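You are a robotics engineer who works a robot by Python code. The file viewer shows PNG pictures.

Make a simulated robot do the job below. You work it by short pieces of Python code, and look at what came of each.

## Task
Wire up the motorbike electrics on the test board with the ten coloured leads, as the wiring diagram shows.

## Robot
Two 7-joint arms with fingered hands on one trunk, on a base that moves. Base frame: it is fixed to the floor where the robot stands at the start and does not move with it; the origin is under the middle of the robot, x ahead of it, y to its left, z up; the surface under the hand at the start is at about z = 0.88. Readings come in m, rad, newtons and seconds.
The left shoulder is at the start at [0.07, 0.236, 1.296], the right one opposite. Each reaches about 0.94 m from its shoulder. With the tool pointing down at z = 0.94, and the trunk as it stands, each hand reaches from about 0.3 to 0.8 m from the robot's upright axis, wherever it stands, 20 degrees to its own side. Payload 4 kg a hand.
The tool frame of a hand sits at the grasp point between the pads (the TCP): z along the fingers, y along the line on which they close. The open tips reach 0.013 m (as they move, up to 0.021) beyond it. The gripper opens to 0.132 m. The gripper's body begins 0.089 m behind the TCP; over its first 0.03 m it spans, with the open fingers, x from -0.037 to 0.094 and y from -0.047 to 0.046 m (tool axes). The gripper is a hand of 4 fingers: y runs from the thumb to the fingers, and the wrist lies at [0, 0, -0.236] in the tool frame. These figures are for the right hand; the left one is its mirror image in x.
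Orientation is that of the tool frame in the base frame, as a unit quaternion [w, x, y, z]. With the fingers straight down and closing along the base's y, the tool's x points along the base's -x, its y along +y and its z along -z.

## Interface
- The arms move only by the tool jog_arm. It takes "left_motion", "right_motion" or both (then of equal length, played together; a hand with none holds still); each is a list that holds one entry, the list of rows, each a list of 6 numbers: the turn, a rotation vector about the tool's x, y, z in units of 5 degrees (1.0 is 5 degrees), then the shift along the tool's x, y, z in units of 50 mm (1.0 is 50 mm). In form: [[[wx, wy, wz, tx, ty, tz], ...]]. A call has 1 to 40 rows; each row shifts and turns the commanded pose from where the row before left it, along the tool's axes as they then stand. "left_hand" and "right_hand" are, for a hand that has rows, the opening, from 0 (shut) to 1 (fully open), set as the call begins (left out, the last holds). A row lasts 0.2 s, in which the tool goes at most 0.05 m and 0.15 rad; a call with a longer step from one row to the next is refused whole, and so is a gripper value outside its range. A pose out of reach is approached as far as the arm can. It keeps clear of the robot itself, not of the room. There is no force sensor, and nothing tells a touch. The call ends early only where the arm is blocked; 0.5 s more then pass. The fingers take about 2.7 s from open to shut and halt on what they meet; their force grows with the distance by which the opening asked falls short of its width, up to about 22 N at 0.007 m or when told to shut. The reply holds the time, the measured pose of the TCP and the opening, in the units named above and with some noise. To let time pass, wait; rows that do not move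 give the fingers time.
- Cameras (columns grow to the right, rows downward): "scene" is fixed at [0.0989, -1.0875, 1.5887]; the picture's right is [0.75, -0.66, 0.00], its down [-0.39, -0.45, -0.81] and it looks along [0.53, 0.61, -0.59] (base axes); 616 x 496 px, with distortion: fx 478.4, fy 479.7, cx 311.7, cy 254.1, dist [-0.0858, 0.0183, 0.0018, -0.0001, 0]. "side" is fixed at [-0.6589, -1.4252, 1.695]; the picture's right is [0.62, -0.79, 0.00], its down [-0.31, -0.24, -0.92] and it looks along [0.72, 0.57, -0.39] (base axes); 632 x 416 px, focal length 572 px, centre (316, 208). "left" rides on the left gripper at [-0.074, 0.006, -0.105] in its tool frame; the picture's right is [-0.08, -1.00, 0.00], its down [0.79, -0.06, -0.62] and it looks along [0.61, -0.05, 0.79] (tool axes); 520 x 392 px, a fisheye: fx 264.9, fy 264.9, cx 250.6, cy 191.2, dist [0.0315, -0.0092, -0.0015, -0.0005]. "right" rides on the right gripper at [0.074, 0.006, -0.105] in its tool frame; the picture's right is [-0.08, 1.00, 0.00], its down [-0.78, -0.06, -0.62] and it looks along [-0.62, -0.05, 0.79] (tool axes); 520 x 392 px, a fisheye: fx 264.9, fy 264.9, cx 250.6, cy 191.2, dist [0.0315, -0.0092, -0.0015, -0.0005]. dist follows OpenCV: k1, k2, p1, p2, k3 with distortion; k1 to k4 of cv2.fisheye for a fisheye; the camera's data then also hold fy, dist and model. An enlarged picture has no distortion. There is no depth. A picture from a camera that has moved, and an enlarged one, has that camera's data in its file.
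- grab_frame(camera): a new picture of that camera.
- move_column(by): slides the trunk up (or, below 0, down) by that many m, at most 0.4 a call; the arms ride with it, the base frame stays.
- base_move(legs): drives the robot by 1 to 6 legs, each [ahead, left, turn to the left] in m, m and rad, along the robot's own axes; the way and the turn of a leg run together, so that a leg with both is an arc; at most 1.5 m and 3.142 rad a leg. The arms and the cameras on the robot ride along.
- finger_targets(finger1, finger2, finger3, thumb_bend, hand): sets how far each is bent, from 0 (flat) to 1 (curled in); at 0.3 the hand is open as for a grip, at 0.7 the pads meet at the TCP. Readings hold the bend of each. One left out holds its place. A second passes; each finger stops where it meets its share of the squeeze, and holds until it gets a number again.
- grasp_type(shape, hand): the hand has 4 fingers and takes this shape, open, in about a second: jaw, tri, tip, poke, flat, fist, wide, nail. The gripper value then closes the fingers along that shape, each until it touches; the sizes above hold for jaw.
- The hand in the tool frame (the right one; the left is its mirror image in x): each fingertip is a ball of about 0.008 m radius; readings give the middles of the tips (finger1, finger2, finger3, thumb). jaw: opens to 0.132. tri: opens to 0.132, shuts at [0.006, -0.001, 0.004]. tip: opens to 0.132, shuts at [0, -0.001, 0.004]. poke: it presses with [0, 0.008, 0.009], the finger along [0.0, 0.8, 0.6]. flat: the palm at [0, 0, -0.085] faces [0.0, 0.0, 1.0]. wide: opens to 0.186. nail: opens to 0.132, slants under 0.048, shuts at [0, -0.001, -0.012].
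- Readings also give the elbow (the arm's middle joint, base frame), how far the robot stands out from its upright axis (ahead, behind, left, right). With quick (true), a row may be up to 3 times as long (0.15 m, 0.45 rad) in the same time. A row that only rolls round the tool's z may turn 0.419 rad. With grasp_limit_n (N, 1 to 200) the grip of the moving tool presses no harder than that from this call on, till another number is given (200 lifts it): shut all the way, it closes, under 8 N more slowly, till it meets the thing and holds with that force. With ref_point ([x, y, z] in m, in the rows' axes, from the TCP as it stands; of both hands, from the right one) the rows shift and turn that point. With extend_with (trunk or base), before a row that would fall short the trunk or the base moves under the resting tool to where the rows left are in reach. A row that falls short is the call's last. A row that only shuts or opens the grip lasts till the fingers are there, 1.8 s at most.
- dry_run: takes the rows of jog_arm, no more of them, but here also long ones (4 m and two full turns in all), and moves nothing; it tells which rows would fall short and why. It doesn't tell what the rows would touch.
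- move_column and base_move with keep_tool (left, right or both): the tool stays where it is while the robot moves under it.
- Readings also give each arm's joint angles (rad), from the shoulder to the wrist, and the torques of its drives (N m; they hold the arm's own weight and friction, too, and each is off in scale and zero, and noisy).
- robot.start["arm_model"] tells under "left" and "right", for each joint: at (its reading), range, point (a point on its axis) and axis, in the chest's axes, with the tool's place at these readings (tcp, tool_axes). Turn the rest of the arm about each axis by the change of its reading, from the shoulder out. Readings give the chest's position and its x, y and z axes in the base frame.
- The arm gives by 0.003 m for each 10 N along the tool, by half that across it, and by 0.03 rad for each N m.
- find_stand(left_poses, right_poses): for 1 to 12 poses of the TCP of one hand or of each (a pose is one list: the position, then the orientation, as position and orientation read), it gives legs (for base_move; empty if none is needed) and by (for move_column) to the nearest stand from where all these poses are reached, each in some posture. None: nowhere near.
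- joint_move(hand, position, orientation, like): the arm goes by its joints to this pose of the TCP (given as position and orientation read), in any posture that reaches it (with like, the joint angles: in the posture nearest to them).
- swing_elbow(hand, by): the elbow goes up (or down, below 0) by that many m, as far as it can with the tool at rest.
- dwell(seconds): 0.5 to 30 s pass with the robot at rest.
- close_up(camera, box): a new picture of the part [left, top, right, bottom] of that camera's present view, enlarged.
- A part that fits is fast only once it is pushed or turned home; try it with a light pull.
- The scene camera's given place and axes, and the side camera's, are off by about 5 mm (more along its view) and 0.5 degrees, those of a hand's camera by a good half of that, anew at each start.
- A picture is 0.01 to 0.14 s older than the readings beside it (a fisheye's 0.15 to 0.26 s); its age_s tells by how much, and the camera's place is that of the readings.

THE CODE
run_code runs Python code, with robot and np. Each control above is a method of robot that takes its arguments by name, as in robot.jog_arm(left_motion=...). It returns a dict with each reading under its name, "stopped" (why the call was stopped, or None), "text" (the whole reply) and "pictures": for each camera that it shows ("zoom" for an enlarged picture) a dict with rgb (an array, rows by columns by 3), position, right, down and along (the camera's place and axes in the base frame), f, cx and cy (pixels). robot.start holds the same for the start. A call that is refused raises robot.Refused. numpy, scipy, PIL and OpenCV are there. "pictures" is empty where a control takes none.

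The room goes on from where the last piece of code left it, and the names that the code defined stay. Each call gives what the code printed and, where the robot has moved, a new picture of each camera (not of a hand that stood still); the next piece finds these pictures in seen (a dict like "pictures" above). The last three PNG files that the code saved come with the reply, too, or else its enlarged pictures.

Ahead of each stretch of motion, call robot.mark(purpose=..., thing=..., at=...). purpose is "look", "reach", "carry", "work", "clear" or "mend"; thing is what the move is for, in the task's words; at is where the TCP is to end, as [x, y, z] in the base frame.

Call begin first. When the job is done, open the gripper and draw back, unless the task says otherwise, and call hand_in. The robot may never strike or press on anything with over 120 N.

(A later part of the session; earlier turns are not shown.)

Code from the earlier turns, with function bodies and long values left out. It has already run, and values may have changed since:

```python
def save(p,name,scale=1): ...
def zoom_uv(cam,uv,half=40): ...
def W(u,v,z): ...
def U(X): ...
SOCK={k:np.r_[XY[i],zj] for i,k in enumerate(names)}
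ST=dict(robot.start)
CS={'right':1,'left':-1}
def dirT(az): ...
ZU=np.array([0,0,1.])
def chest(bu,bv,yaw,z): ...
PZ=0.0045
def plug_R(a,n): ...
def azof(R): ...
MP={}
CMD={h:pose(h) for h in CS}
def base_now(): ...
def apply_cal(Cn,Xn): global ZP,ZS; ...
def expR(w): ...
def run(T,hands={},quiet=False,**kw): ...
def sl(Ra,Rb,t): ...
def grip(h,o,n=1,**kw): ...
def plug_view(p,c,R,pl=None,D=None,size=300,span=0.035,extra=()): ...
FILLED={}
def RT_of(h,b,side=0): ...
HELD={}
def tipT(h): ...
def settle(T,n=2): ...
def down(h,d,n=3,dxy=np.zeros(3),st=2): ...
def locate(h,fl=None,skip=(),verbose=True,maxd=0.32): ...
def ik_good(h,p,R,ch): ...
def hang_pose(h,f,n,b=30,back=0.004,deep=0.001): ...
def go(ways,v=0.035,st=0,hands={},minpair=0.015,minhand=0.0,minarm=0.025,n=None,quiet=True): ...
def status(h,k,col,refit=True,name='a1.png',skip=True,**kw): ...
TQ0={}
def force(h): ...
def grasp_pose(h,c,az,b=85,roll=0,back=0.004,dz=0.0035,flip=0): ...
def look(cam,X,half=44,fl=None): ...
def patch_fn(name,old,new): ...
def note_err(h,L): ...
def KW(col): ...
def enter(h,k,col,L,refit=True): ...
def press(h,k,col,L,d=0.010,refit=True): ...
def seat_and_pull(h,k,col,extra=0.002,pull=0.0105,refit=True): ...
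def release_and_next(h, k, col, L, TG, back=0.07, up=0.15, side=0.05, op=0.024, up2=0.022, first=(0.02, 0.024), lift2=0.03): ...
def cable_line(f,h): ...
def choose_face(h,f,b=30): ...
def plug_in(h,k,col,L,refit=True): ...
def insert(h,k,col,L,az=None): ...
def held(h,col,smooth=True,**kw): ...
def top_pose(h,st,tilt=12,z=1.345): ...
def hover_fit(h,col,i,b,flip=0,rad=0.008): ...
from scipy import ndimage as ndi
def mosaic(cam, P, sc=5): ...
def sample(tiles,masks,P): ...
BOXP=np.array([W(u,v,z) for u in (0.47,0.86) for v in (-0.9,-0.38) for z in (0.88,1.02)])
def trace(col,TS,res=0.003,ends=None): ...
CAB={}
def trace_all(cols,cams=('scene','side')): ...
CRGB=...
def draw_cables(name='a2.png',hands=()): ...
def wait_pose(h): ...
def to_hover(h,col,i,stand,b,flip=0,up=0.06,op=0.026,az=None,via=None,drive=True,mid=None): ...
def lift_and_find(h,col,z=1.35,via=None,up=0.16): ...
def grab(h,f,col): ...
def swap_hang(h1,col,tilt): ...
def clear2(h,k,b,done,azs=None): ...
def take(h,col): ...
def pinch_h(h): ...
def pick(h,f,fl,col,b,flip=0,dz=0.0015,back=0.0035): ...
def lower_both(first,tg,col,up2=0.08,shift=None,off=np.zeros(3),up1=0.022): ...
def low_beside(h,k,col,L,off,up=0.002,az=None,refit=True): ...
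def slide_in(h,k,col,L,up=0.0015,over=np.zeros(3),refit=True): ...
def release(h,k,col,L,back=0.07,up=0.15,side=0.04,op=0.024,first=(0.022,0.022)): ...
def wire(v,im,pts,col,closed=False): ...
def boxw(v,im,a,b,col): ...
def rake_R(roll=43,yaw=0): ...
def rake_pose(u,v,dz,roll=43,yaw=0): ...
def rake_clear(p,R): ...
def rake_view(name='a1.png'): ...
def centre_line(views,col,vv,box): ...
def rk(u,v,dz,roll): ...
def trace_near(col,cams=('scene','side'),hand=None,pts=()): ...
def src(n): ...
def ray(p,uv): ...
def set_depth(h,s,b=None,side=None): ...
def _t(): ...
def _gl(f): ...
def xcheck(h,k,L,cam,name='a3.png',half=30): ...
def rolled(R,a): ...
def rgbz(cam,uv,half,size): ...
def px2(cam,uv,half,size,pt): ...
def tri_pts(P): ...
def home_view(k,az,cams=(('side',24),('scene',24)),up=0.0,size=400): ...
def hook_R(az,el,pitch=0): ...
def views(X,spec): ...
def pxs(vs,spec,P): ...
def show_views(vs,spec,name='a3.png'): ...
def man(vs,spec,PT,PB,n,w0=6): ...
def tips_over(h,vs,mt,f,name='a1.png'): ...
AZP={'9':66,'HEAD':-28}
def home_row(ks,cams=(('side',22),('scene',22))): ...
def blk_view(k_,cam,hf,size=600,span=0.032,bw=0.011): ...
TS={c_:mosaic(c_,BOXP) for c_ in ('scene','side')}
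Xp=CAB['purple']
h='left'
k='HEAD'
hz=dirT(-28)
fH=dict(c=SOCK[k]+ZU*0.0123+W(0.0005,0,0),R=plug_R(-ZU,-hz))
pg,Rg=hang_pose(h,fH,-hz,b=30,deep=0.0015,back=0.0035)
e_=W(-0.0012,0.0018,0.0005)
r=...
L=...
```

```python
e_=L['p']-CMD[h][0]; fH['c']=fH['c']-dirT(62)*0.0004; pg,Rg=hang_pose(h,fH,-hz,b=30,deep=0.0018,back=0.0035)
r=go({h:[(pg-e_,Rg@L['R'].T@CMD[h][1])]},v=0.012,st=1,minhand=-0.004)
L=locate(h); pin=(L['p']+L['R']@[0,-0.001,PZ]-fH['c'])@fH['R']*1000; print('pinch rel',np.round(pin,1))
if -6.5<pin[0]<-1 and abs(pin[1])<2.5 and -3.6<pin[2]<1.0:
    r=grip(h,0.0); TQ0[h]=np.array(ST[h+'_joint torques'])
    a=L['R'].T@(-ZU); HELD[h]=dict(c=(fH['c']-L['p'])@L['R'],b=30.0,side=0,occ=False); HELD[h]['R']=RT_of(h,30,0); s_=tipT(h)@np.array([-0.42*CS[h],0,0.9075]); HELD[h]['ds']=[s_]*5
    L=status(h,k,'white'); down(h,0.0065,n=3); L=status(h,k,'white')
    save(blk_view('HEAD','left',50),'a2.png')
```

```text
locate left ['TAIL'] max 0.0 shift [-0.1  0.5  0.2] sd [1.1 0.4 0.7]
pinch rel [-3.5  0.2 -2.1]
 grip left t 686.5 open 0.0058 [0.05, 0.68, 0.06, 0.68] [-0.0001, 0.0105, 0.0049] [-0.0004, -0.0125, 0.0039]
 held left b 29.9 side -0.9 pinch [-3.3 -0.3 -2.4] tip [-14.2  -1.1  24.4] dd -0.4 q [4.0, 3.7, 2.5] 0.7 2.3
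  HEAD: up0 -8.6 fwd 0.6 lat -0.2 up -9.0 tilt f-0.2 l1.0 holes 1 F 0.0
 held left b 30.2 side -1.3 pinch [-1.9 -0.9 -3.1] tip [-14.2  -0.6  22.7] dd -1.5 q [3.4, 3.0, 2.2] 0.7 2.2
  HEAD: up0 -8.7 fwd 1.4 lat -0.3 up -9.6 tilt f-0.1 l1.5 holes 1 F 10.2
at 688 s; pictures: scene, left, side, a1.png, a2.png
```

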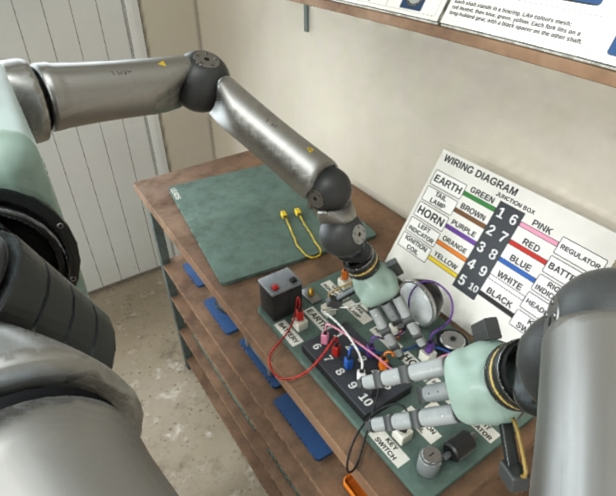

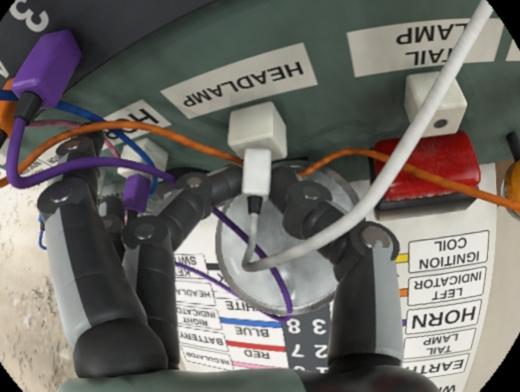

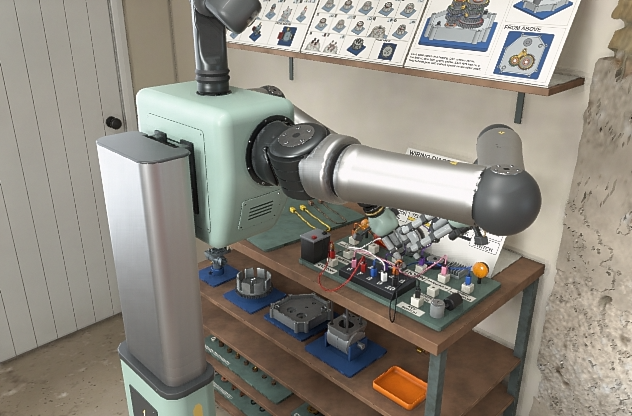

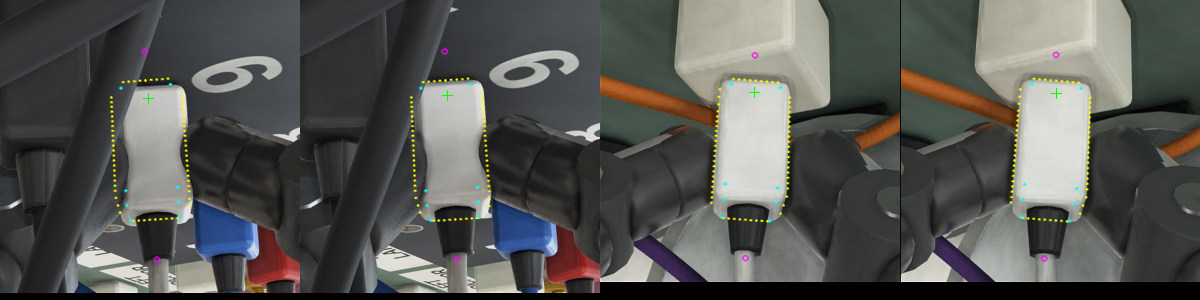

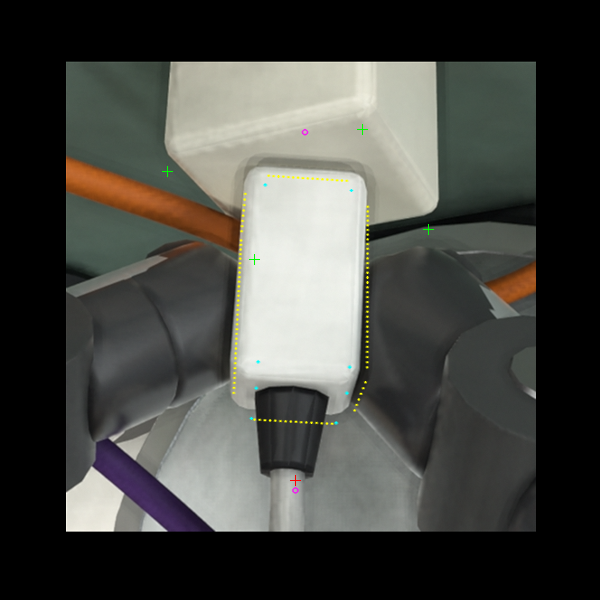

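```python
p,R=CMD[h]; w=np.cross(L['a'],-ZU); dR=expR(w); base=SOCK[k]-(L['p']-p)*0; 
pn=base+dR@(p-base)-ZU*0.0025
run(settle({h:[((p+pn)/2,sl(R,dR@R,0.5)),(pn,dR@R)]}),quiet=True); L=status(h,k,'white')
save(zoom_uv('left',(256,150),70),'a2.png')
```

```text
held left b 30.5 side -1.6 pinch [-1.7 -1.  -2.9] tip [-14.   -0.6  22.6] dd -1.5 q [3.6, 3.0, 2.6] 0.7 2.3
  HEAD: up0 -8.6 fwd 2.4 lat 0.6 up -10.2 tilt f-0.1 l0.4 holes 1 F 11.8
at 689 s; pictures: scene, side, a1.png, a2.png
```

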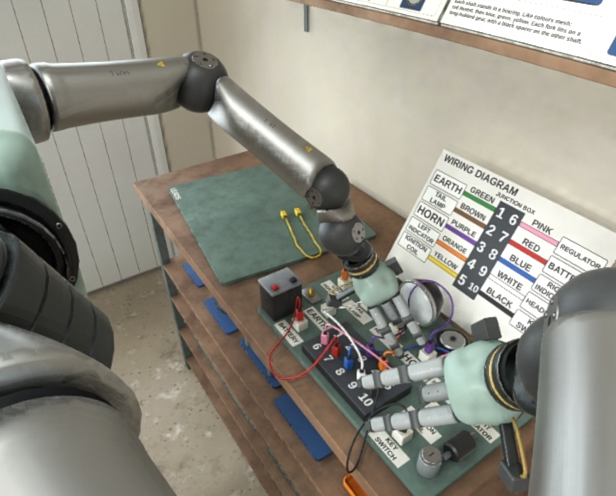

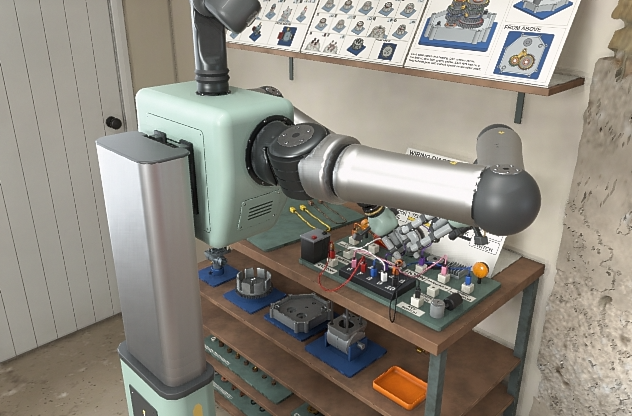

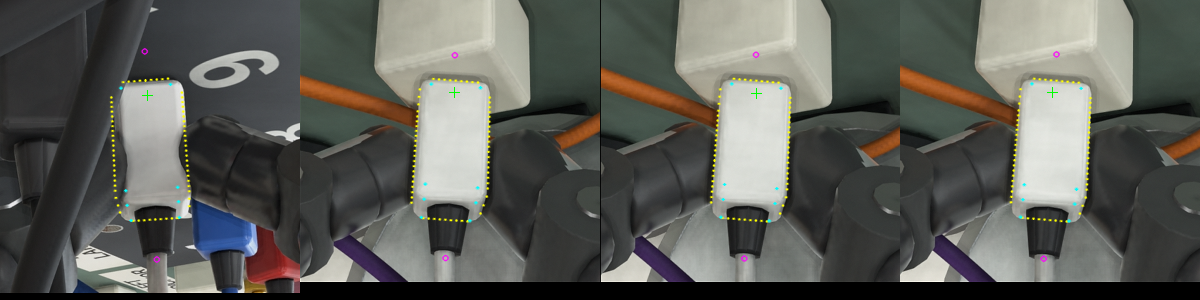

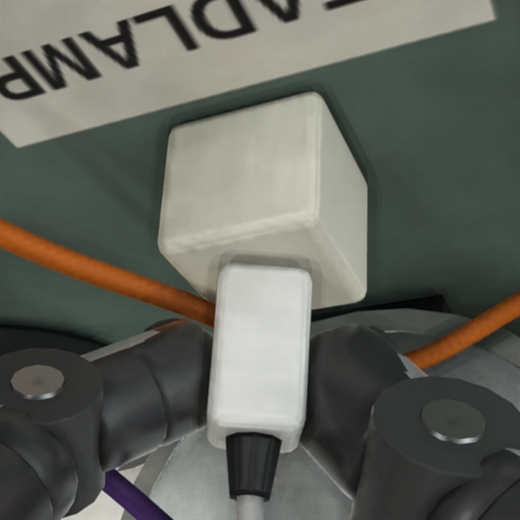

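```python
p,R=CMD[h]; bk=-hz*0.0012
run({h:[(p+bk*0.5-ZU*0.0005,R),(p+bk-ZU*0.001,R),(p+bk-ZU*0.001,R)]},quiet=True); print('F',round(force(h),1)); z1=zoom_uv('left',(256,150),70)
p,R=CMD[h]; run(settle({h:[(p+ZU*0.003,R),(p+ZU*0.006-bk*0.3,R),(p+ZU*0.009-bk*0.6,R)]}),quiet=True); L=status(h,k,'white'); z2=zoom_uv('left',(256,150),70)
save(np.hstack([z1['rgb'],z2['rgb']]),'a2.png')
```

```text
F 15.3
 held left b 30.4 side -1.7 pinch [-2.8 -1.  -2.3] tip [-14.   -0.7  23.8] dd -0.4 q [3.7, 3.4, 1.8] 0.7 2.4
  HEAD: up0 -9.4 fwd -0.1 lat -0.2 up -9.3 tilt f-0.5 l0.6 holes 1 F 2.4
at 691 s; pictures: scene, side, a1.png, a2.png
```

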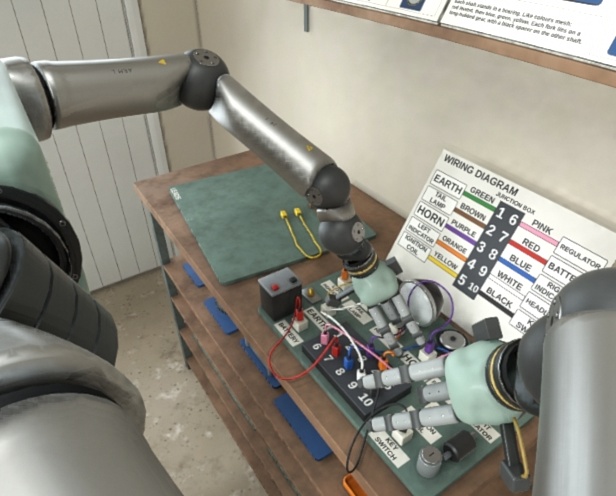

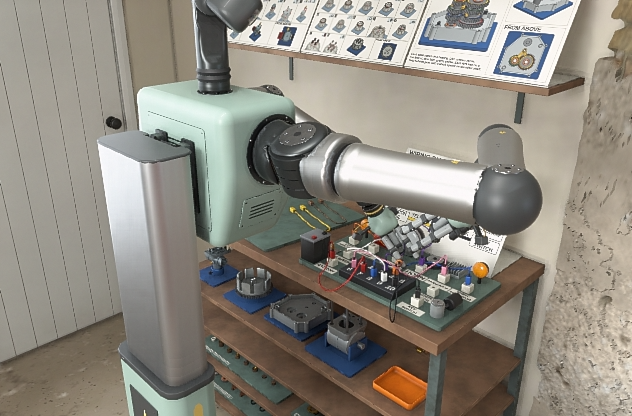

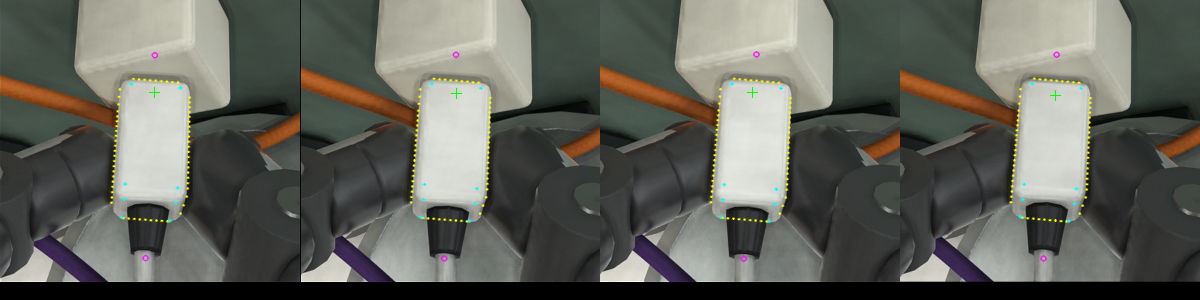

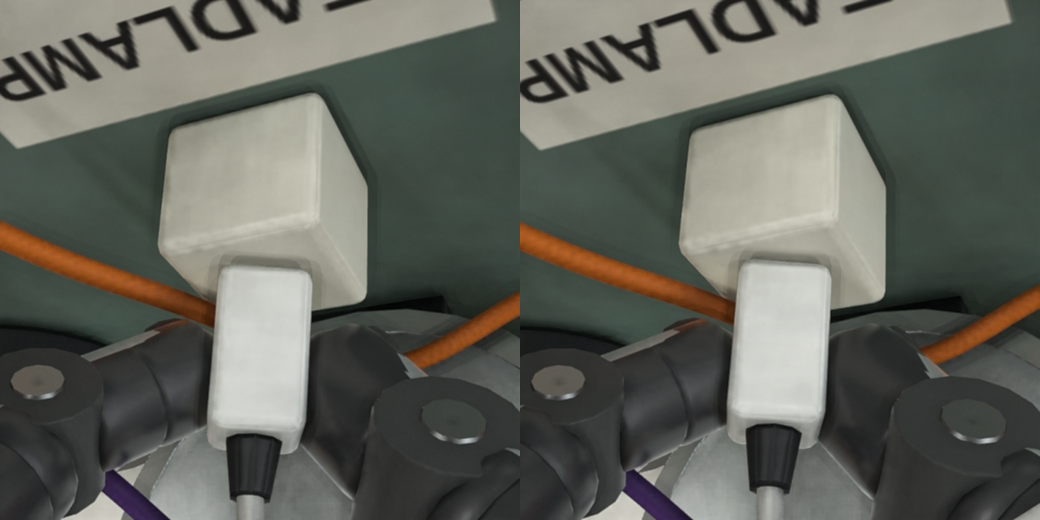

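```python
r=release('left','HEAD','white',L,back=0.06,up=0.19,side=0.07,op=0.021,first=(0.004,0.06))
save(np.hstack([blk_view(k_,'side',16) for k_ in ('HEAD','HORN','LEFT')]),'a1.png')
save(np.hstack([blk_view(k_,'scene',22) for k_ in ('HEAD','HORN','LEFT')]),'a2.png')
```

```text
grip left t 692.3 open 0.0221 [0.0, 0.64, 0.02, 0.63] [-0.0003, 0.0189, 0.0052] [-0.0002, -0.0202, 0.0049]
at 696 s; pictures: scene, left, side, a1.png, a2.png
```

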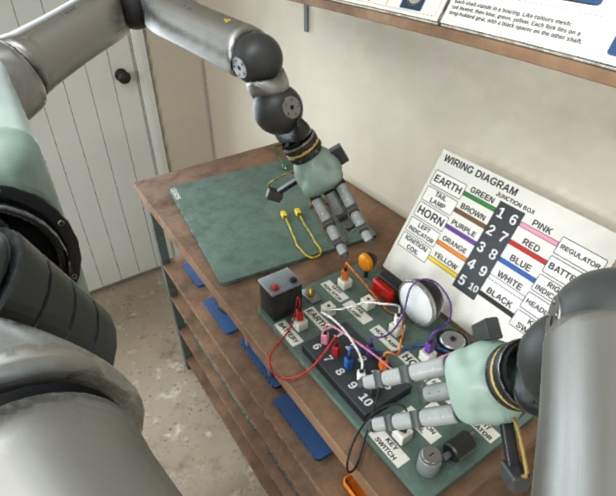

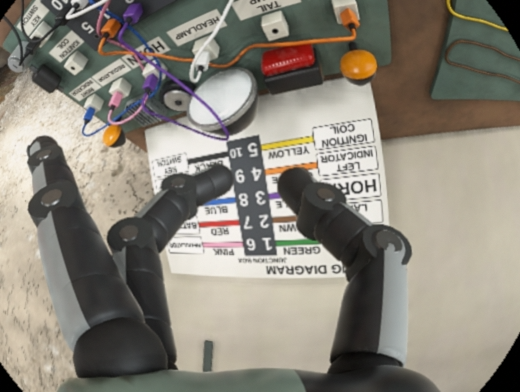

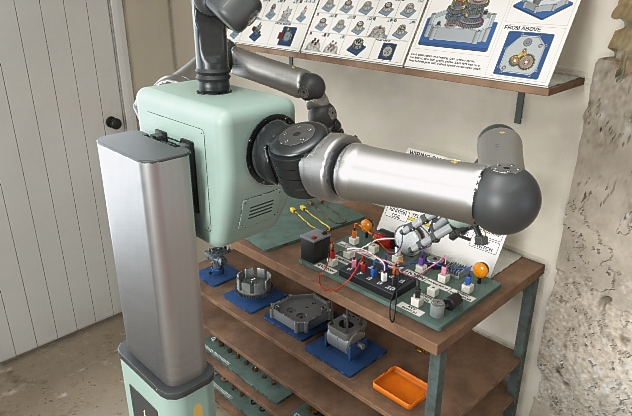

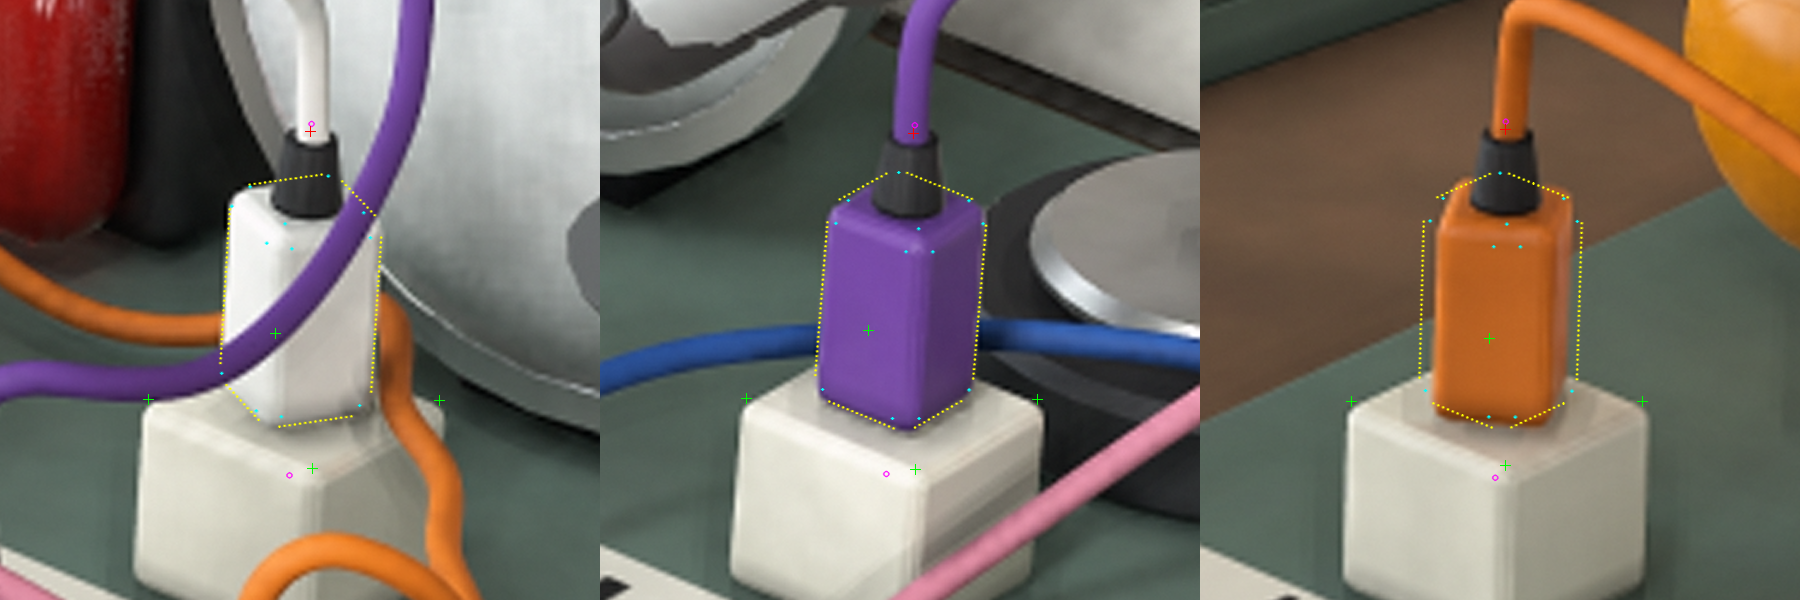

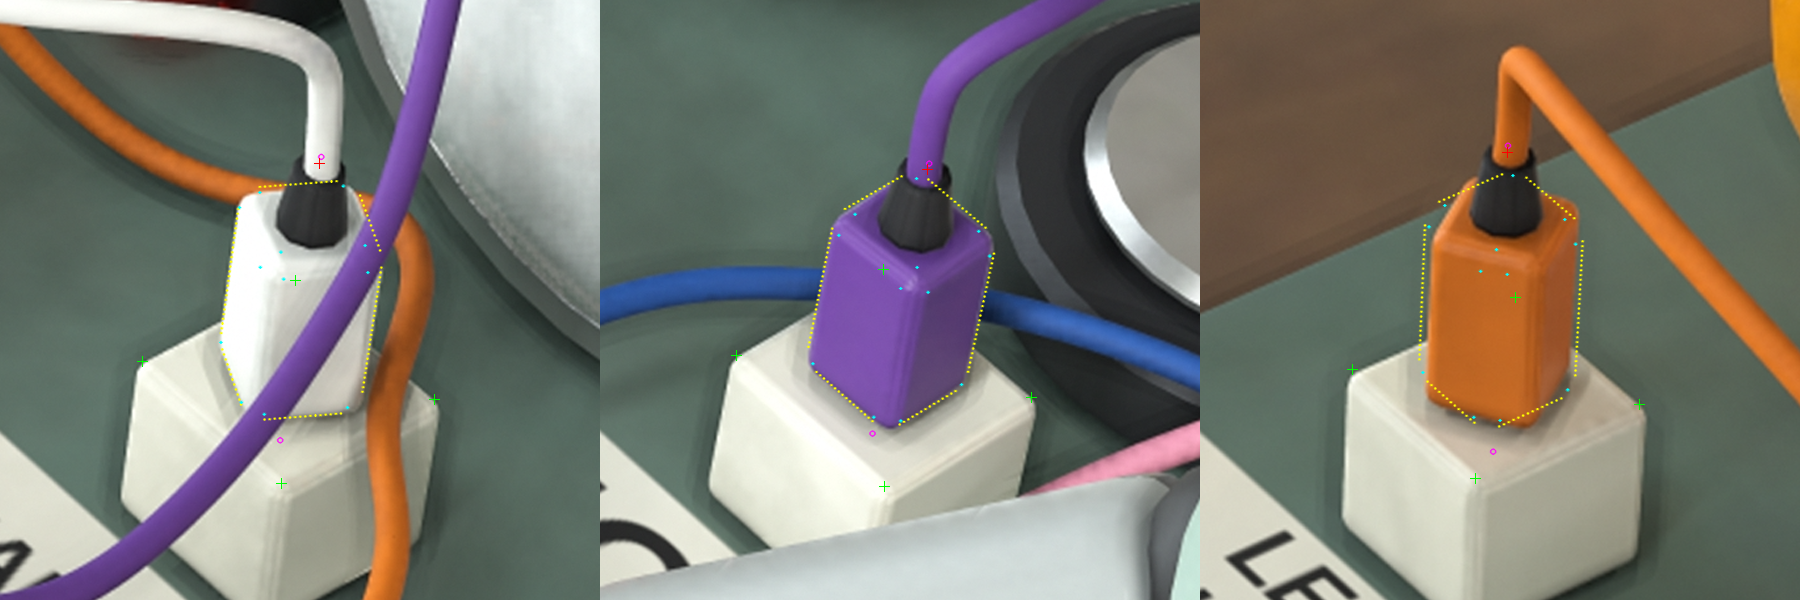

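```python
patch_fn('plug_in',"pull=0.0088+ex","pull=0.0080+ex")
zs=look('side',W(0.67,-0.58,0.95),45); zc=look('scene',W(0.67,-0.58,0.95),64); zl=look('left',W(0.67,-0.57,0.95),95)
save(zl['rgb'],'a1.png'); save(zs['rgb'],'a2.png'); save(zc['rgb'],'a3.png')
```

```text
at 696 s; pictures: a1.png, a2.png, a3.png
```

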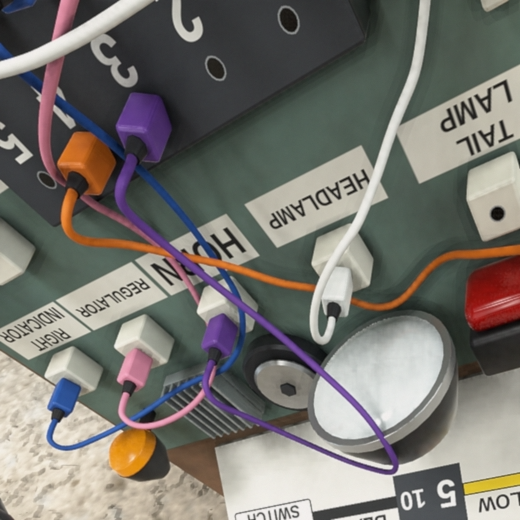

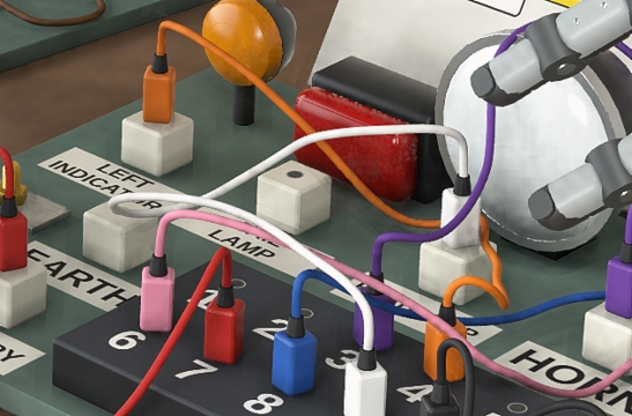

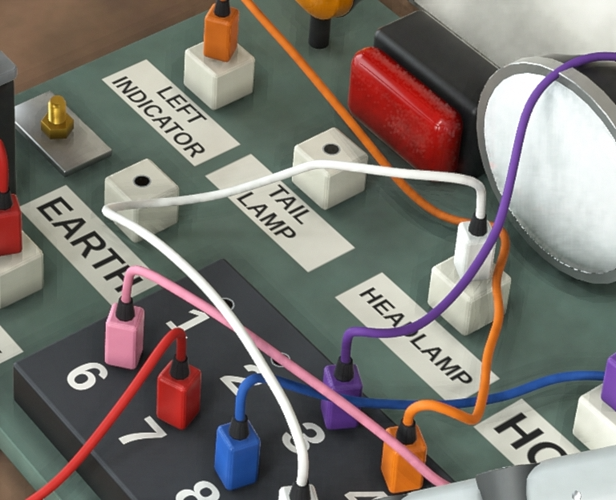

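```python
def curve3(v1,P1,v2,P2,n=90):
    def rs(P,n):
        P=np.array(P,float); s_=np.r_[0,np.cumsum(np.linalg.norm(np.diff(P,axis=0),axis=1))]; t=np.linspace(0,s_[-1],n); return np.c_[np.interp(t,s_,P[:,0]),np.interp(t,s_,P[:,1])]
    A=ray(v1,rs(P1,n)); B=ray(v2,rs(P2,3*n)); o1,o2=v1['position'],v2['position']; w_=o1-o2
    b=A@B.T; d1=(A@w_)[:,None]; e1=(B@w_)[None]; s_=(b*e1-d1)/(1-b*b); t=(e1-b*d1)/(1-b*b); X1=o1+A[:,None]*s_[...,None]; X2=o2+B[None]*t[...,None]; C=np.linalg.norm(X1-X2,axis=2)*1000; X=(X1+X2)/2
    D=np.full(C.shape,1e9); D[0,0]=0; bp=np.zeros(C.shape,int)
    for i in range(1,n):
        for j in range(3*n):
            js=np.arange(max(0,j-12),j+1); cs=D[i-1,js]+0.06*(np.linalg.norm(X[i,j]-X[i-1,js],axis=1)*1000)**2; m=int(np.argmin(cs)); D[i,j]=cs[m]+C[i,j]**2; bp[i,j]=js[m]
    j=3*n-1; out=[]
    for i in range(n-1,-1,-1): out.append(X[i,j]); j=bp[i,j]
    Y=ndi.gaussian_filter1d(U(np.array(out[::-1])),1.2,axis=0,mode='nearest'); print('len',np.linalg.norm(np.diff(Y,axis=0),axis=1).sum().round(3)); return Y
CAB['white']=curve3(zc,[(303,485),(300,440),(280,392),(240,328),(195,275),(150,238),(106,210),(140,203),(200,197),(260,180),(320,165),(380,171),(440,177),(472,180),(481,195),(479,218)],
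 zs,[(368,350),(367,315),(352,290),(310,255),(255,220),(200,202),(150,197),(113,203),(130,210),(185,207),(230,183),(290,148),(340,132),(410,128),(450,130),(464,145),(463,178)])
TS={c_:mosaic(c_,BOXP) for c_ in ('scene','side')}
TS['right']=[look('right',W(*q_),60) for q_ in ((0.66,-0.70,0.93),(0.72,-0.76,0.94),(0.62,-0.60,0.95),(0.74,-0.68,0.93))]
for col in ('pink','blue','orange','purple'):
    X=trace(col,TS,res=0.0025)
    if X is not None and 0.30<np.linalg.norm(np.diff(X,axis=0),axis=1).sum()<0.42: CAB[col]=X
CRGB['white']=(0,170,170); draw_cables('a2.png'); save(TS['right'][0]['rgb'],'a1.png')
for k_ in ('5','IGN','2','TAIL','1','EARTH'):
    for h_ in ('left','right'): clear2(h_,k_,31,list(FILLED))
```

```text
len 0.372
pink len 0.305 cost 0.44 zmax 0.97
blue len 0.41 cost 0.69 zmax 0.96
orange len 0.358 cost 0.12 zmax 0.962
purple len 0.353 cost 0.42 zmax 1.002
left 5
  az   -110 -100  -90  -80  -70  -60  -50  -40  -30  -20  -10    0   10   20   30   40   50   60
  stat    8    9   12   14   14   12   19   18    9    8    8   13   10   10   11   16   19   12
  plug    0    6    6    2   -1    1    3   -3   -7  -10   -7   -5   -3    1    4    7    1    1
  stub   -5   -5   -5   -1   -8  -11  -10   -5   -8  -13   -7   -1   -1   -5   -5   -1   -9  -10
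  view    3   -0   -2    1    5   11   11    6    8   11    3    1    7   13   17   17   17   17
  push   11    3   -4   -4    9   14   18   21   22   20   16    9    8    2   -1  -99  -99    8
right 5
  az    -60  -50  -40  -30  -20  -10    0   10   20   30   40   50   60   70   80   90  100  110
  stat   19   19   19   11    8    8    8    8    8    8    8    9   12   14   14   12   19   18
  plug    1    3   -3   -7   -8   -7   -4   -9   -4    5    3    4    1   -1    1    6   10    4
  stub  -11  -10   -5   -8  -13   -7   -7   -9   -5   -5   -8   -9  -10   -9   -1    6    7    1
  view    8   13    8    6   12    7    1    2   10   16   17   17   17   17   17   17   17   17
  push   34   17   20   20   19   22   44   45    8   24   -1  -17  -99  -99  -99  -27  -16  -11
left IGN
  az   -110 -100  -90  -80  -70  -60  -50  -40  -30  -20  -10    0   10   20   30   40   50   60
  stat    8   11   22   19   19   18    5   -6   -6   -0    4    8   11   12   10    9   16    9
  plug    0   11   14   13    8    4    7   13   21   28   36   40   37   35   19    3   -2    1
  stub    2    6   -5   -4    1   -6   -3   -5   -2    6   14   20   16   15   14    3   -6    5
  view   22   23   23   22   21   21   20   20   21   20   12   10   16   21   20   20   20   18
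  push  -44  -19  -19  -16  -10  -14  -99  -99  -99  -99  -99  -99  -99  -99  -99  -99    6    4
right IGN
  az    -60  -50  -40  -30  -20  -10    0   10   20   30   40   50   60   70   80   90  100  110
  stat   11   11   22   19   10    8    8    8    8    8    8   12   18   19   19   13    3   -6
  plug    5    6   15   13    6   -5    1    1   -8   -8    2   -2    4    7   12   14   14   20
  stub   -6    1    9   13   12    2    8    3   -6   -2   -4   -6    1    5   -2   -7    4   15
  view   21   20   20   20   21   16   11   12   20   21   20   20   19   17   16   15   15   16
  push   -2  -25  -33  -24   23   28   -5    3  -18  -99  -99  -99  -99  -99  -99  -99  -99  -99
left 2
  az   -110 -100  -90  -80  -70  -60  -50  -40  -30  -20  -10    0   10   20   30   40   50   60
  stat    8    9   12    8   14   12    9    8    8    8    8    8    8    8   11   19   19   13
  plug    7    6    6    1   -1    1    4    2    6   -4   -9   -4   -7   -8   -7   -3    3    0
  stub   -1   -5   -4   -1   -9  -10   -9   -8   -5   -5   -9   -6   -6  -13   -8   -5   -9  -11
  view   17   17   17   17   17   17   11    6    9   10    2    1    7   12    6    8   13    8
  push   31   34   36   37   37   36   34   29   26   23   19   12   20   24   27   32   35   36
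right 2
  az    -60  -50  -40  -30  -20  -10    0   10   20   30   40   50   60   70   80   90  100  110
  stat   12   19   18    9    8   13   16   11   17   13    8    9   12   14   14   12    9    8
  plug    1    4    8    4    1   -2   -5   -7   -8   -7   -3    3    0   -1    1    6    6    0
  stub  -10   -9   -1   -5   -5   -1   -1   -6  -13   -8   -2   -9  -11   -9   -1   -5   -5   -5
  view   17   15    8    6   12    7    1    3   10    8    6   11   11    6    1   -2   -0    3
  push   36   34   29   26   23   19   11   20   24   27   32   35   36   37   37   36   33   28
left TAIL
  az   -110 -100  -90  -80  -70  -60  -50  -40  -30  -20  -10    0   10   20   30   40   50   60
  stat    7    7    8    9   12    8    8    3   -2   12   23   15    5  -12  -27  -34  -25  -38
  plug   31   39   33   35   40   33   28   23   20   13    2    4   -0   -7   -6    4   14   24
  stub    8   16   21   16   14   17   17   15   15    8   -1   -5    6   -5   -6   -2    1    5
  view   21   18   16   22   21   20   20   20   21   22   22   23   22   21   21   20   20   21
  push  -26  -11  -31   12    1  -17  -15    1   19   26   31   34   39   52   51   60   79   54
right TAIL
  az    -60  -50  -40  -30  -20  -10    0   10   20   30   40   50   60   70   80   90  100  110
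  stat  -25  -26  -12  -12  -12    6   17   22   13   13   16    8    1   -4   -5   -3    1  -14
  plug   22   12    3   -2   -1    5    8    9   17   27   30   29   29   35   40   33   35   34
  stub   -1   -6  -10   -8    1    0  -11    2    4   13   22    6    8   16   18   22   18   12
  view   21   20   20   20   21   22   23   22   22   21   20   20   21   21   22   22   22   10
  push  -18   -8    1   20   27   31   33   34   33   32   29   24  -10   12  -12   -2    6   14
left 1
  az   -110 -100  -90  -80  -70  -60  -50  -40  -30  -20  -10    0   10   20   30   40   50   60
  stat   18   19    6   -2   -2   -2    5    8    8    8    8    8    8    8   11   19   19   19
  plug    4    9    5    1   -1    1    4    3    6   -4   -9    0   -6   -7    3    7    4   -2
  stub    1    6    6   -2   -9  -10   -9   -7   -5   -5   -9   -6   -3   -1    1   -4   -9  -11
  view   17   17   18   17   17   17   17   17   16   10    2    1    7   12    6    8   15   17
  push   25   30   32   34   33   34   34   32   28   26   45   29   26   30   22   26   29   32
right 1
  az    -60  -50  -40  -30  -20  -10    0   10   20   30   40   50   60   70   80   90  100  110
  stat   -2   -0   11   11   13   10    5    8    7   10   19   19   13   14   14   12    9    8
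  plug    1    4    7    6    8   13    4   -7  -10    2   -2    4    0   -1    1    6    6    0
  stub  -10   -9   -0   -5   -5   -1    1   -5   -3    5   -5   -9  -11   -8   -1   -5   -5   -5
  view   17   17   17   17   13    7    1    3   11    8    5   11   17   17   17   11   13   17
  push   34   34   32   28   26   19    7   13   24   22   26   29   31   33   34   34   33   31
left EARTH
  az   -110 -100  -90  -80  -70  -60  -50  -40  -30  -20  -10    0   10   20   30   40   50   60
  stat  -35  -26  -18  -13   -8    1   -2   -2   -1    3    5   -1   -6  -11   -6    2   10   18
  plug   21   15   15   12    7    5   -2    2   -8   -8    0   11   21   30   28   20   15   12
  stub   15    4   -7   -2    4    1   -5   -4   -1   -6    2    9   12   15   13    8    1   -6
  view   22   22   22   19    5   -3   -9   -9   -3    9   12   10   16   21   20   20   20   21
  push  -99  -99  -24  -28   -6  -12   11   19   25   45   46   22    3   25   -4   51   30   15
right EARTH
  az    -60  -50  -40  -30  -20  -10    0   10   20   30   40   50   60   70   80   90  100  110
  stat   10    1   -2   -2   -4   -9  -18  -26  -34  -36  -32  -29  -29  -19   -3   15   12    8
  plug    6   -2    7   23   37   37   40   36   28   21   13    7    5    8   13   14   10    0
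  stub    1   -6    8   14   15   16   20   14    6   -2   -4   -3   -6    0   -4   -5    6    2
  view    0   -6  -11   -6    2   15   10   12   20   21   20   20   21   21   22   23   23   22
  push    7    6    0    3    3    3    2    0   -1   -4   -6   -9   -9   -1   -6  -10    1   12
at 696 s; pictures: a2.png, a1.png
```

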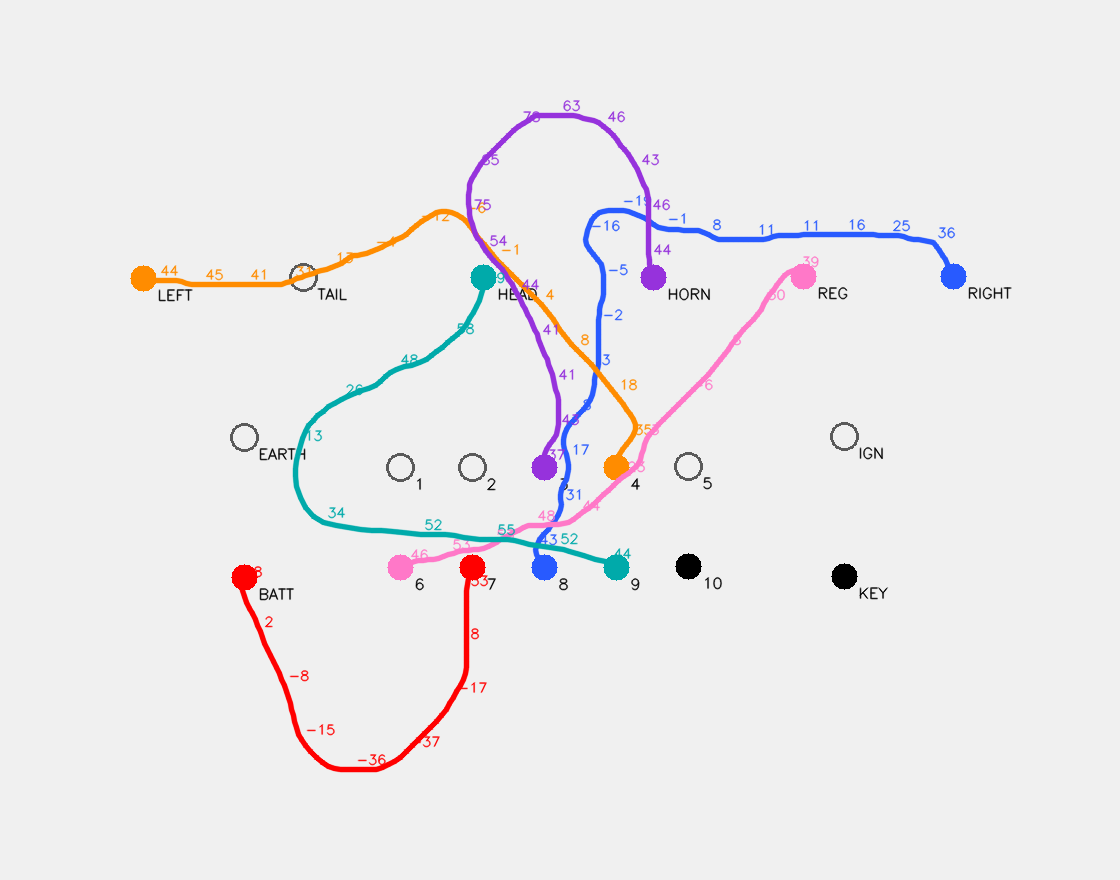

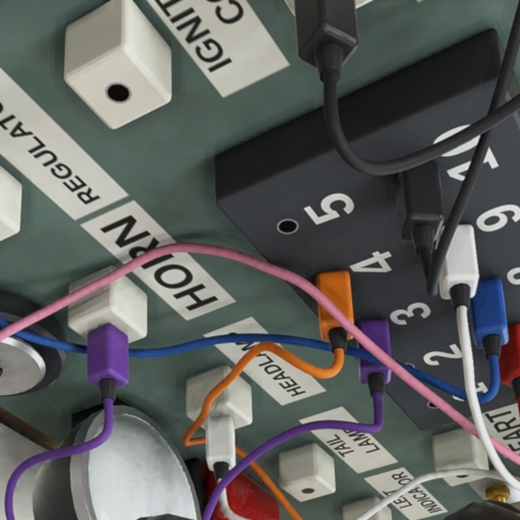

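```python
save(look('scene',W(0.86,-0.1,0.9),85)['rgb'],'a1.png')
for i in (0,1):
    c_,Rp=MP['yellow'][i]; print(i,np.round(U(c_),3),round(azof(Rp)))
    for st_ in ((0.15,-0.19,0),(0.17,-0.19,0),(0.17,-0.25,0),(0.17,-0.12,-5)):
        print('  ',st_,[(h_,fp,round(float(ik_good(h_,*grasp_pose(h_,c_,azof(Rp),b=90,flip=fp),chest(*st_,1.38))[0]),2)) for h_ in CS for fp in (0,1)])
print(base_now())
```

```text
0 [ 0.781 -0.103  0.897] 74
   (0.15, -0.19, 0) [('right', 0, 0.02), ('right', 1, -1.0), ('left', 0, 0.3), ('left', 1, 0.23)]
   (0.17, -0.19, 0) [('right', 0, -1.0), ('right', 1, -1.0), ('left', 0, 0.31), ('left', 1, 0.23)]
   (0.17, -0.25, 0) [('right', 0, -1.0), ('right', 1, -1.0), ('left', 0, 0.32), ('left', 1, 0.25)]
   (0.17, -0.12, -5) [('right', 0, 0.03), ('right', 1, 0.03), ('left', 0, 0.3), ('left', 1, 0.22)]
1 [ 0.82  -0.113  0.897] 73
   (0.15, -0.19, 0) [('right', 0, -1.0), ('right', 1, -1.0), ('left', 0, 0.15), ('left', 1, 0.07)]
   (0.17, -0.19, 0) [('right', 0, -0.0), ('right', 1, -1.0), ('left', 0, 0.22), ('left', 1, 0.14)]
   (0.17, -0.25, 0) [('right', 0, -1.0), ('right', 1, -1.0), ('left', 0, 0.29), ('left', 1, 0.24)]
   (0.17, -0.12, -5) [('right', 0, -1.0), ('right', 1, -1.0), ('left', 0, 0.22), ('left', 1, 0.12)]
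(np.float64(0.10840993303205293), np.float64(-0.5707194288089252), np.float64(-0.18480707426964904))
at 696 s; pictures: a1.png
```

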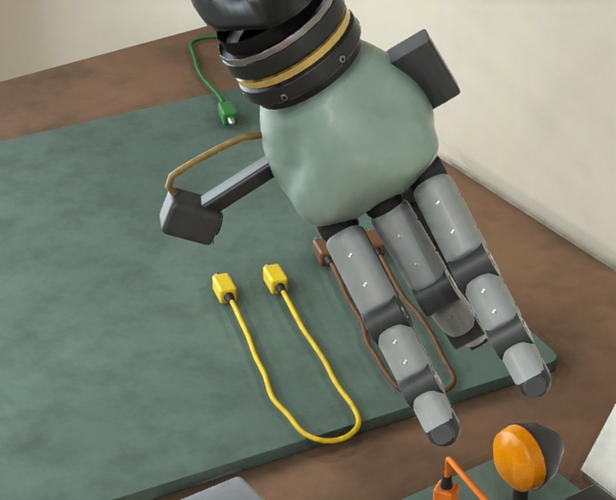

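```python
h='left'; col='yellow'
r=to_hover(h,col,0,(0.15,-0.19,0),90)
if r is not None: f,fl=hover_fit(h,col,0,90)
```

```text
drive clearance 0.139 max base u 0.15
base [ 0.15  -0.192 -0.299] None t 698.5
 wait {'d': 0.14, 'az': 45} 0.098
 sim left jm,arm,hand,err [0.253 0.084 0.069 0.   ] [ 1.56  0.14 -1.98  1.02 -1.21  0.2  -0.93]
 sim right jm,arm,hand,err [0.184 0.251 0.107 0.   ] [ 1.51  0.78 -1.65  2.29 -1.06 -0.45  0.6 ]
 sim rows 19 pair 0.147
 ran left t 702.4 err [ 0.2 -2.1  0.1] 0.14 open 0.0253 q [ 1.68  0.11 -2.23  1.13 -1.01  0.36 -0.75]
 ran right t 702.4 err [-0.4 -1.1  1.1] 0.57 open 0.0356 q [ 1.74  0.74 -1.93  2.32 -0.88 -0.43  0.65]
 flat [ 0.7807 -0.104   0.8965] az 74.2 pitch 2.6 [0.43] [0.77]
at 702 s; pictures: scene, right, left, side, a1.png
```

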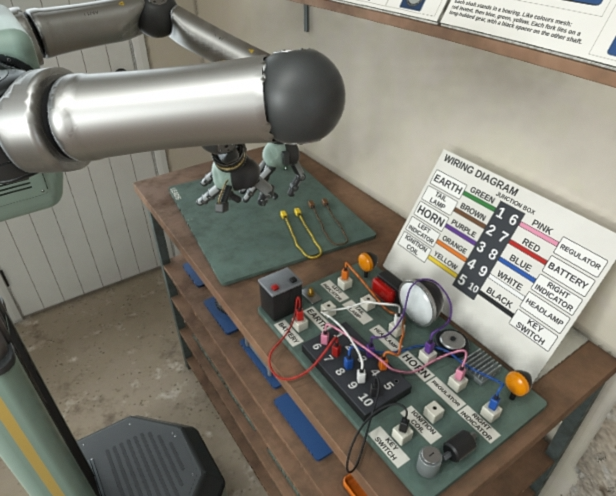

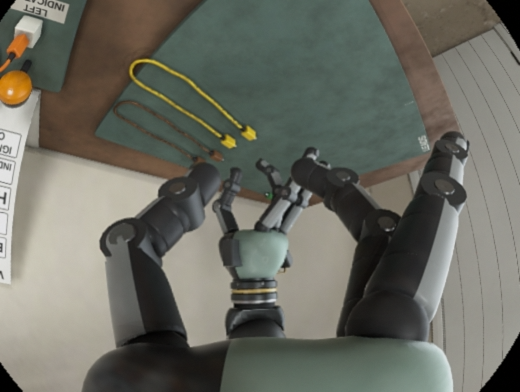

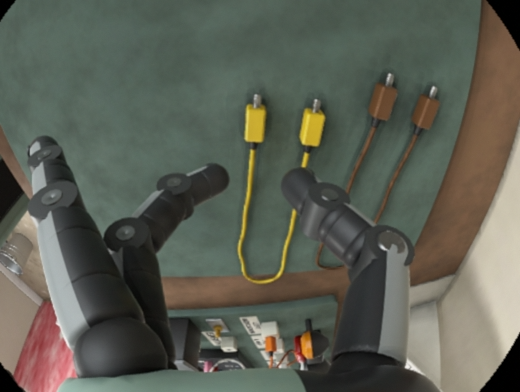

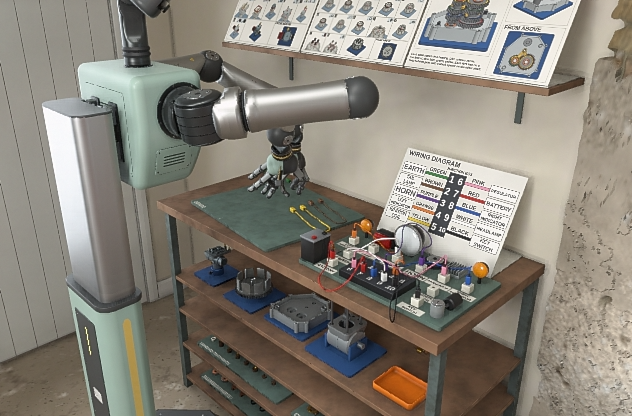

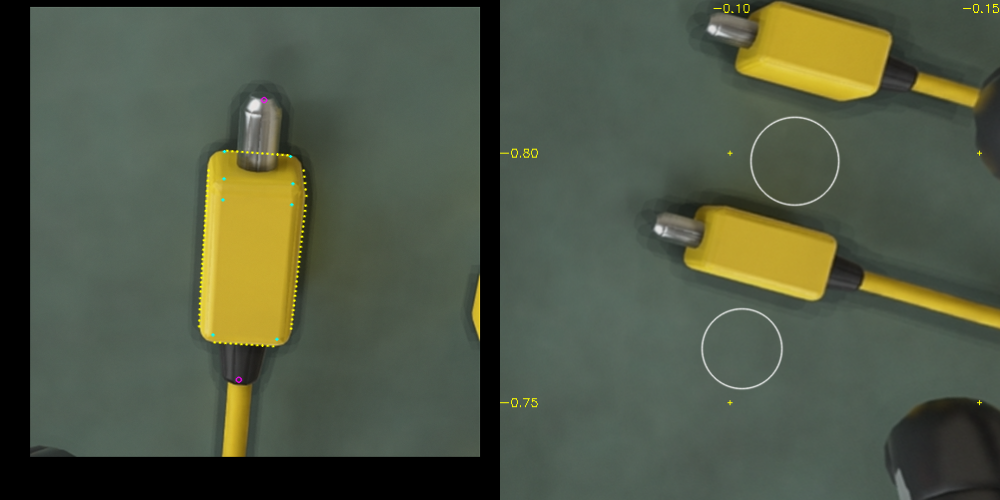

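```python
ok=pick(h,f,fl,col,90); print(ok)
if ok: f=lift_and_find(h,col,z=1.35)
```

```text
ran left t 704.1 err [-1.8 -3.2  1.3] 0.11 open 0.021 q [ 1.56  0.08 -2.22  1.02 -0.98  0.31 -0.8 ]
 pinch in plug axes [-3.4  0.9  4.5] [0.32] [0.73] tq [23.51, 0.19, 6.41, -0.3, 0.2, -0.27, -0.11]
  height 2.9
 grip left t 704.8 open 0.0116 [0.03, 0.67, 0.01, 0.66] [-0.0003, 0.013, 0.0048] [0.0005, -0.0163, 0.003]
True
 sim left jm,arm,hand,err [0.224 0.075 0.014 0.   ] [ 2.47  0.42 -1.98  1.69 -1.23  0.72  0.44]
 sim rows 18 pair 0.088
 dry: every row is in reach
 ran left t 708.9 err [-1.2 -0.9 -0.6] 0.15 open 0.0104 q [ 2.47  0.42 -1.98  1.71 -1.22  0.71  0.46]
left 712.2 0.0104 tip [0.27, 0.69, 0.27, 0.66] [[-0.0231, 0.0765, 0.0039], [0.0001, 0.0099, 0.0054], [0.0227, 0.0783, 0.0039], [0.0005, -0.0141, 0.0019]]
 cands [(106, 4, 37), (262, 6, 37), (312, 8, 36), (409, 6, 38)]
 hang [ 0.7125 -0.1602  0.9643] ['scene', 'side', 'left', 'right'] [0.39, 0.33, 0.27, 0.41] tilt 3.9 toward 172 n az 36.9
at 714 s; pictures: scene, left, side, a1.png
```

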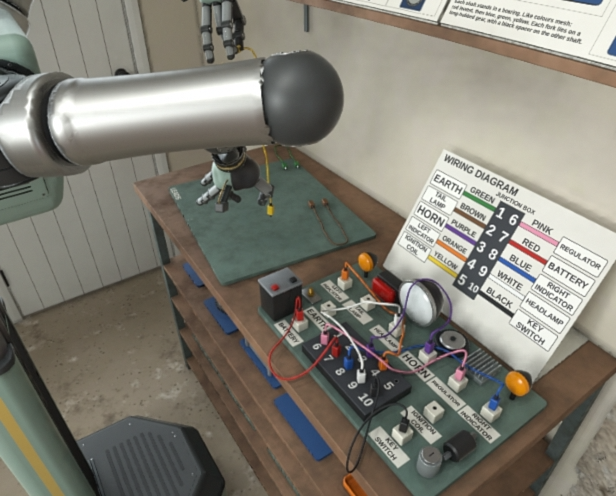

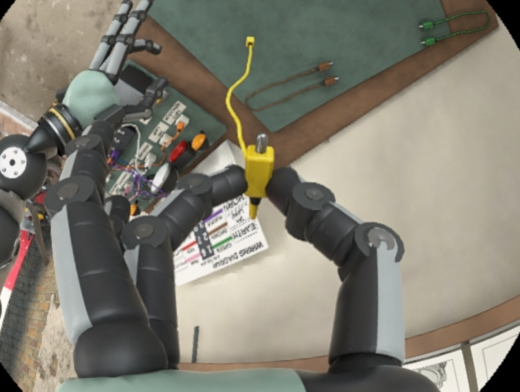

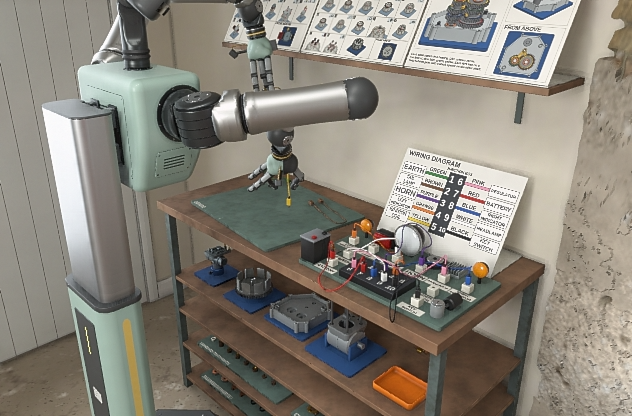

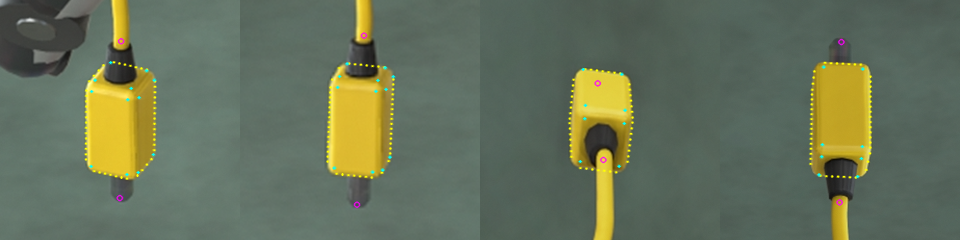

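```python
ok=grab('right',f,col); print(ok)
```

```text
faces [(0.13, 37, 0.51, 0.084, 0.076, 0.0), (0.06, 127, 0.34, 0.108, 0.076, 0.012), (-1.26, -53, 0.03, 0.113, 0.074, -0.007)]
 sim right jm,arm,hand,err [0.243 0.198 0.082 0.   ] [ 1.33  0.48 -1.65  1.85 -1.   -0.51  0.56]
 sim rows 8 pair 0.094
 dry: every row is in reach
 ran right t 716.4 err [-0.2 -1.   1.5] 0.21 open 0.0356 q [ 1.57  0.43 -1.94  1.9  -0.83 -0.41  0.7 ]
  scene partly hidden 0.6
 hang [ 0.7168 -0.1575  0.9654] ['right', 'side', 'left'] [185.  179.9 183. ] tilt 2.8 toward 167 n az 37.3
 depth 182.8 sd 1.4
 dry: every row is in reach
 ran right t 718.1 err [ 1.4 -0.8  1.4] 0.33 open 0.0253 q [ 1.54  0.35 -1.94  1.74 -0.78 -0.36  0.63]
 hang [ 0.7171 -0.1559  0.9646] ['right', 'scene', 'side', 'left'] [141.9 141.7 141.9 143.9] tilt 2.7 toward 149 n az 38.0
 depth 143.1 sd 1.2
 pinch in plug axes [-5.4  1.4  1.4] by last look [-4.6  0.4  0.2]
 grip right t 720.3 open 0.0104 [0.09, 0.69, 0.09, 0.67] [-0.0007, 0.011, 0.0034] [0.0008, -0.0131, 0.0037]
 held right b 29.1 side -2.3 pinch [-3.7  0.6 -0.5] tip [12.5 -1.4 25.9] dd -2.4 q [5.6, 3.6, 2.3] 0.6 2.1
True
at 720 s; pictures: scene, right, side, a1.png, a2.png
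```

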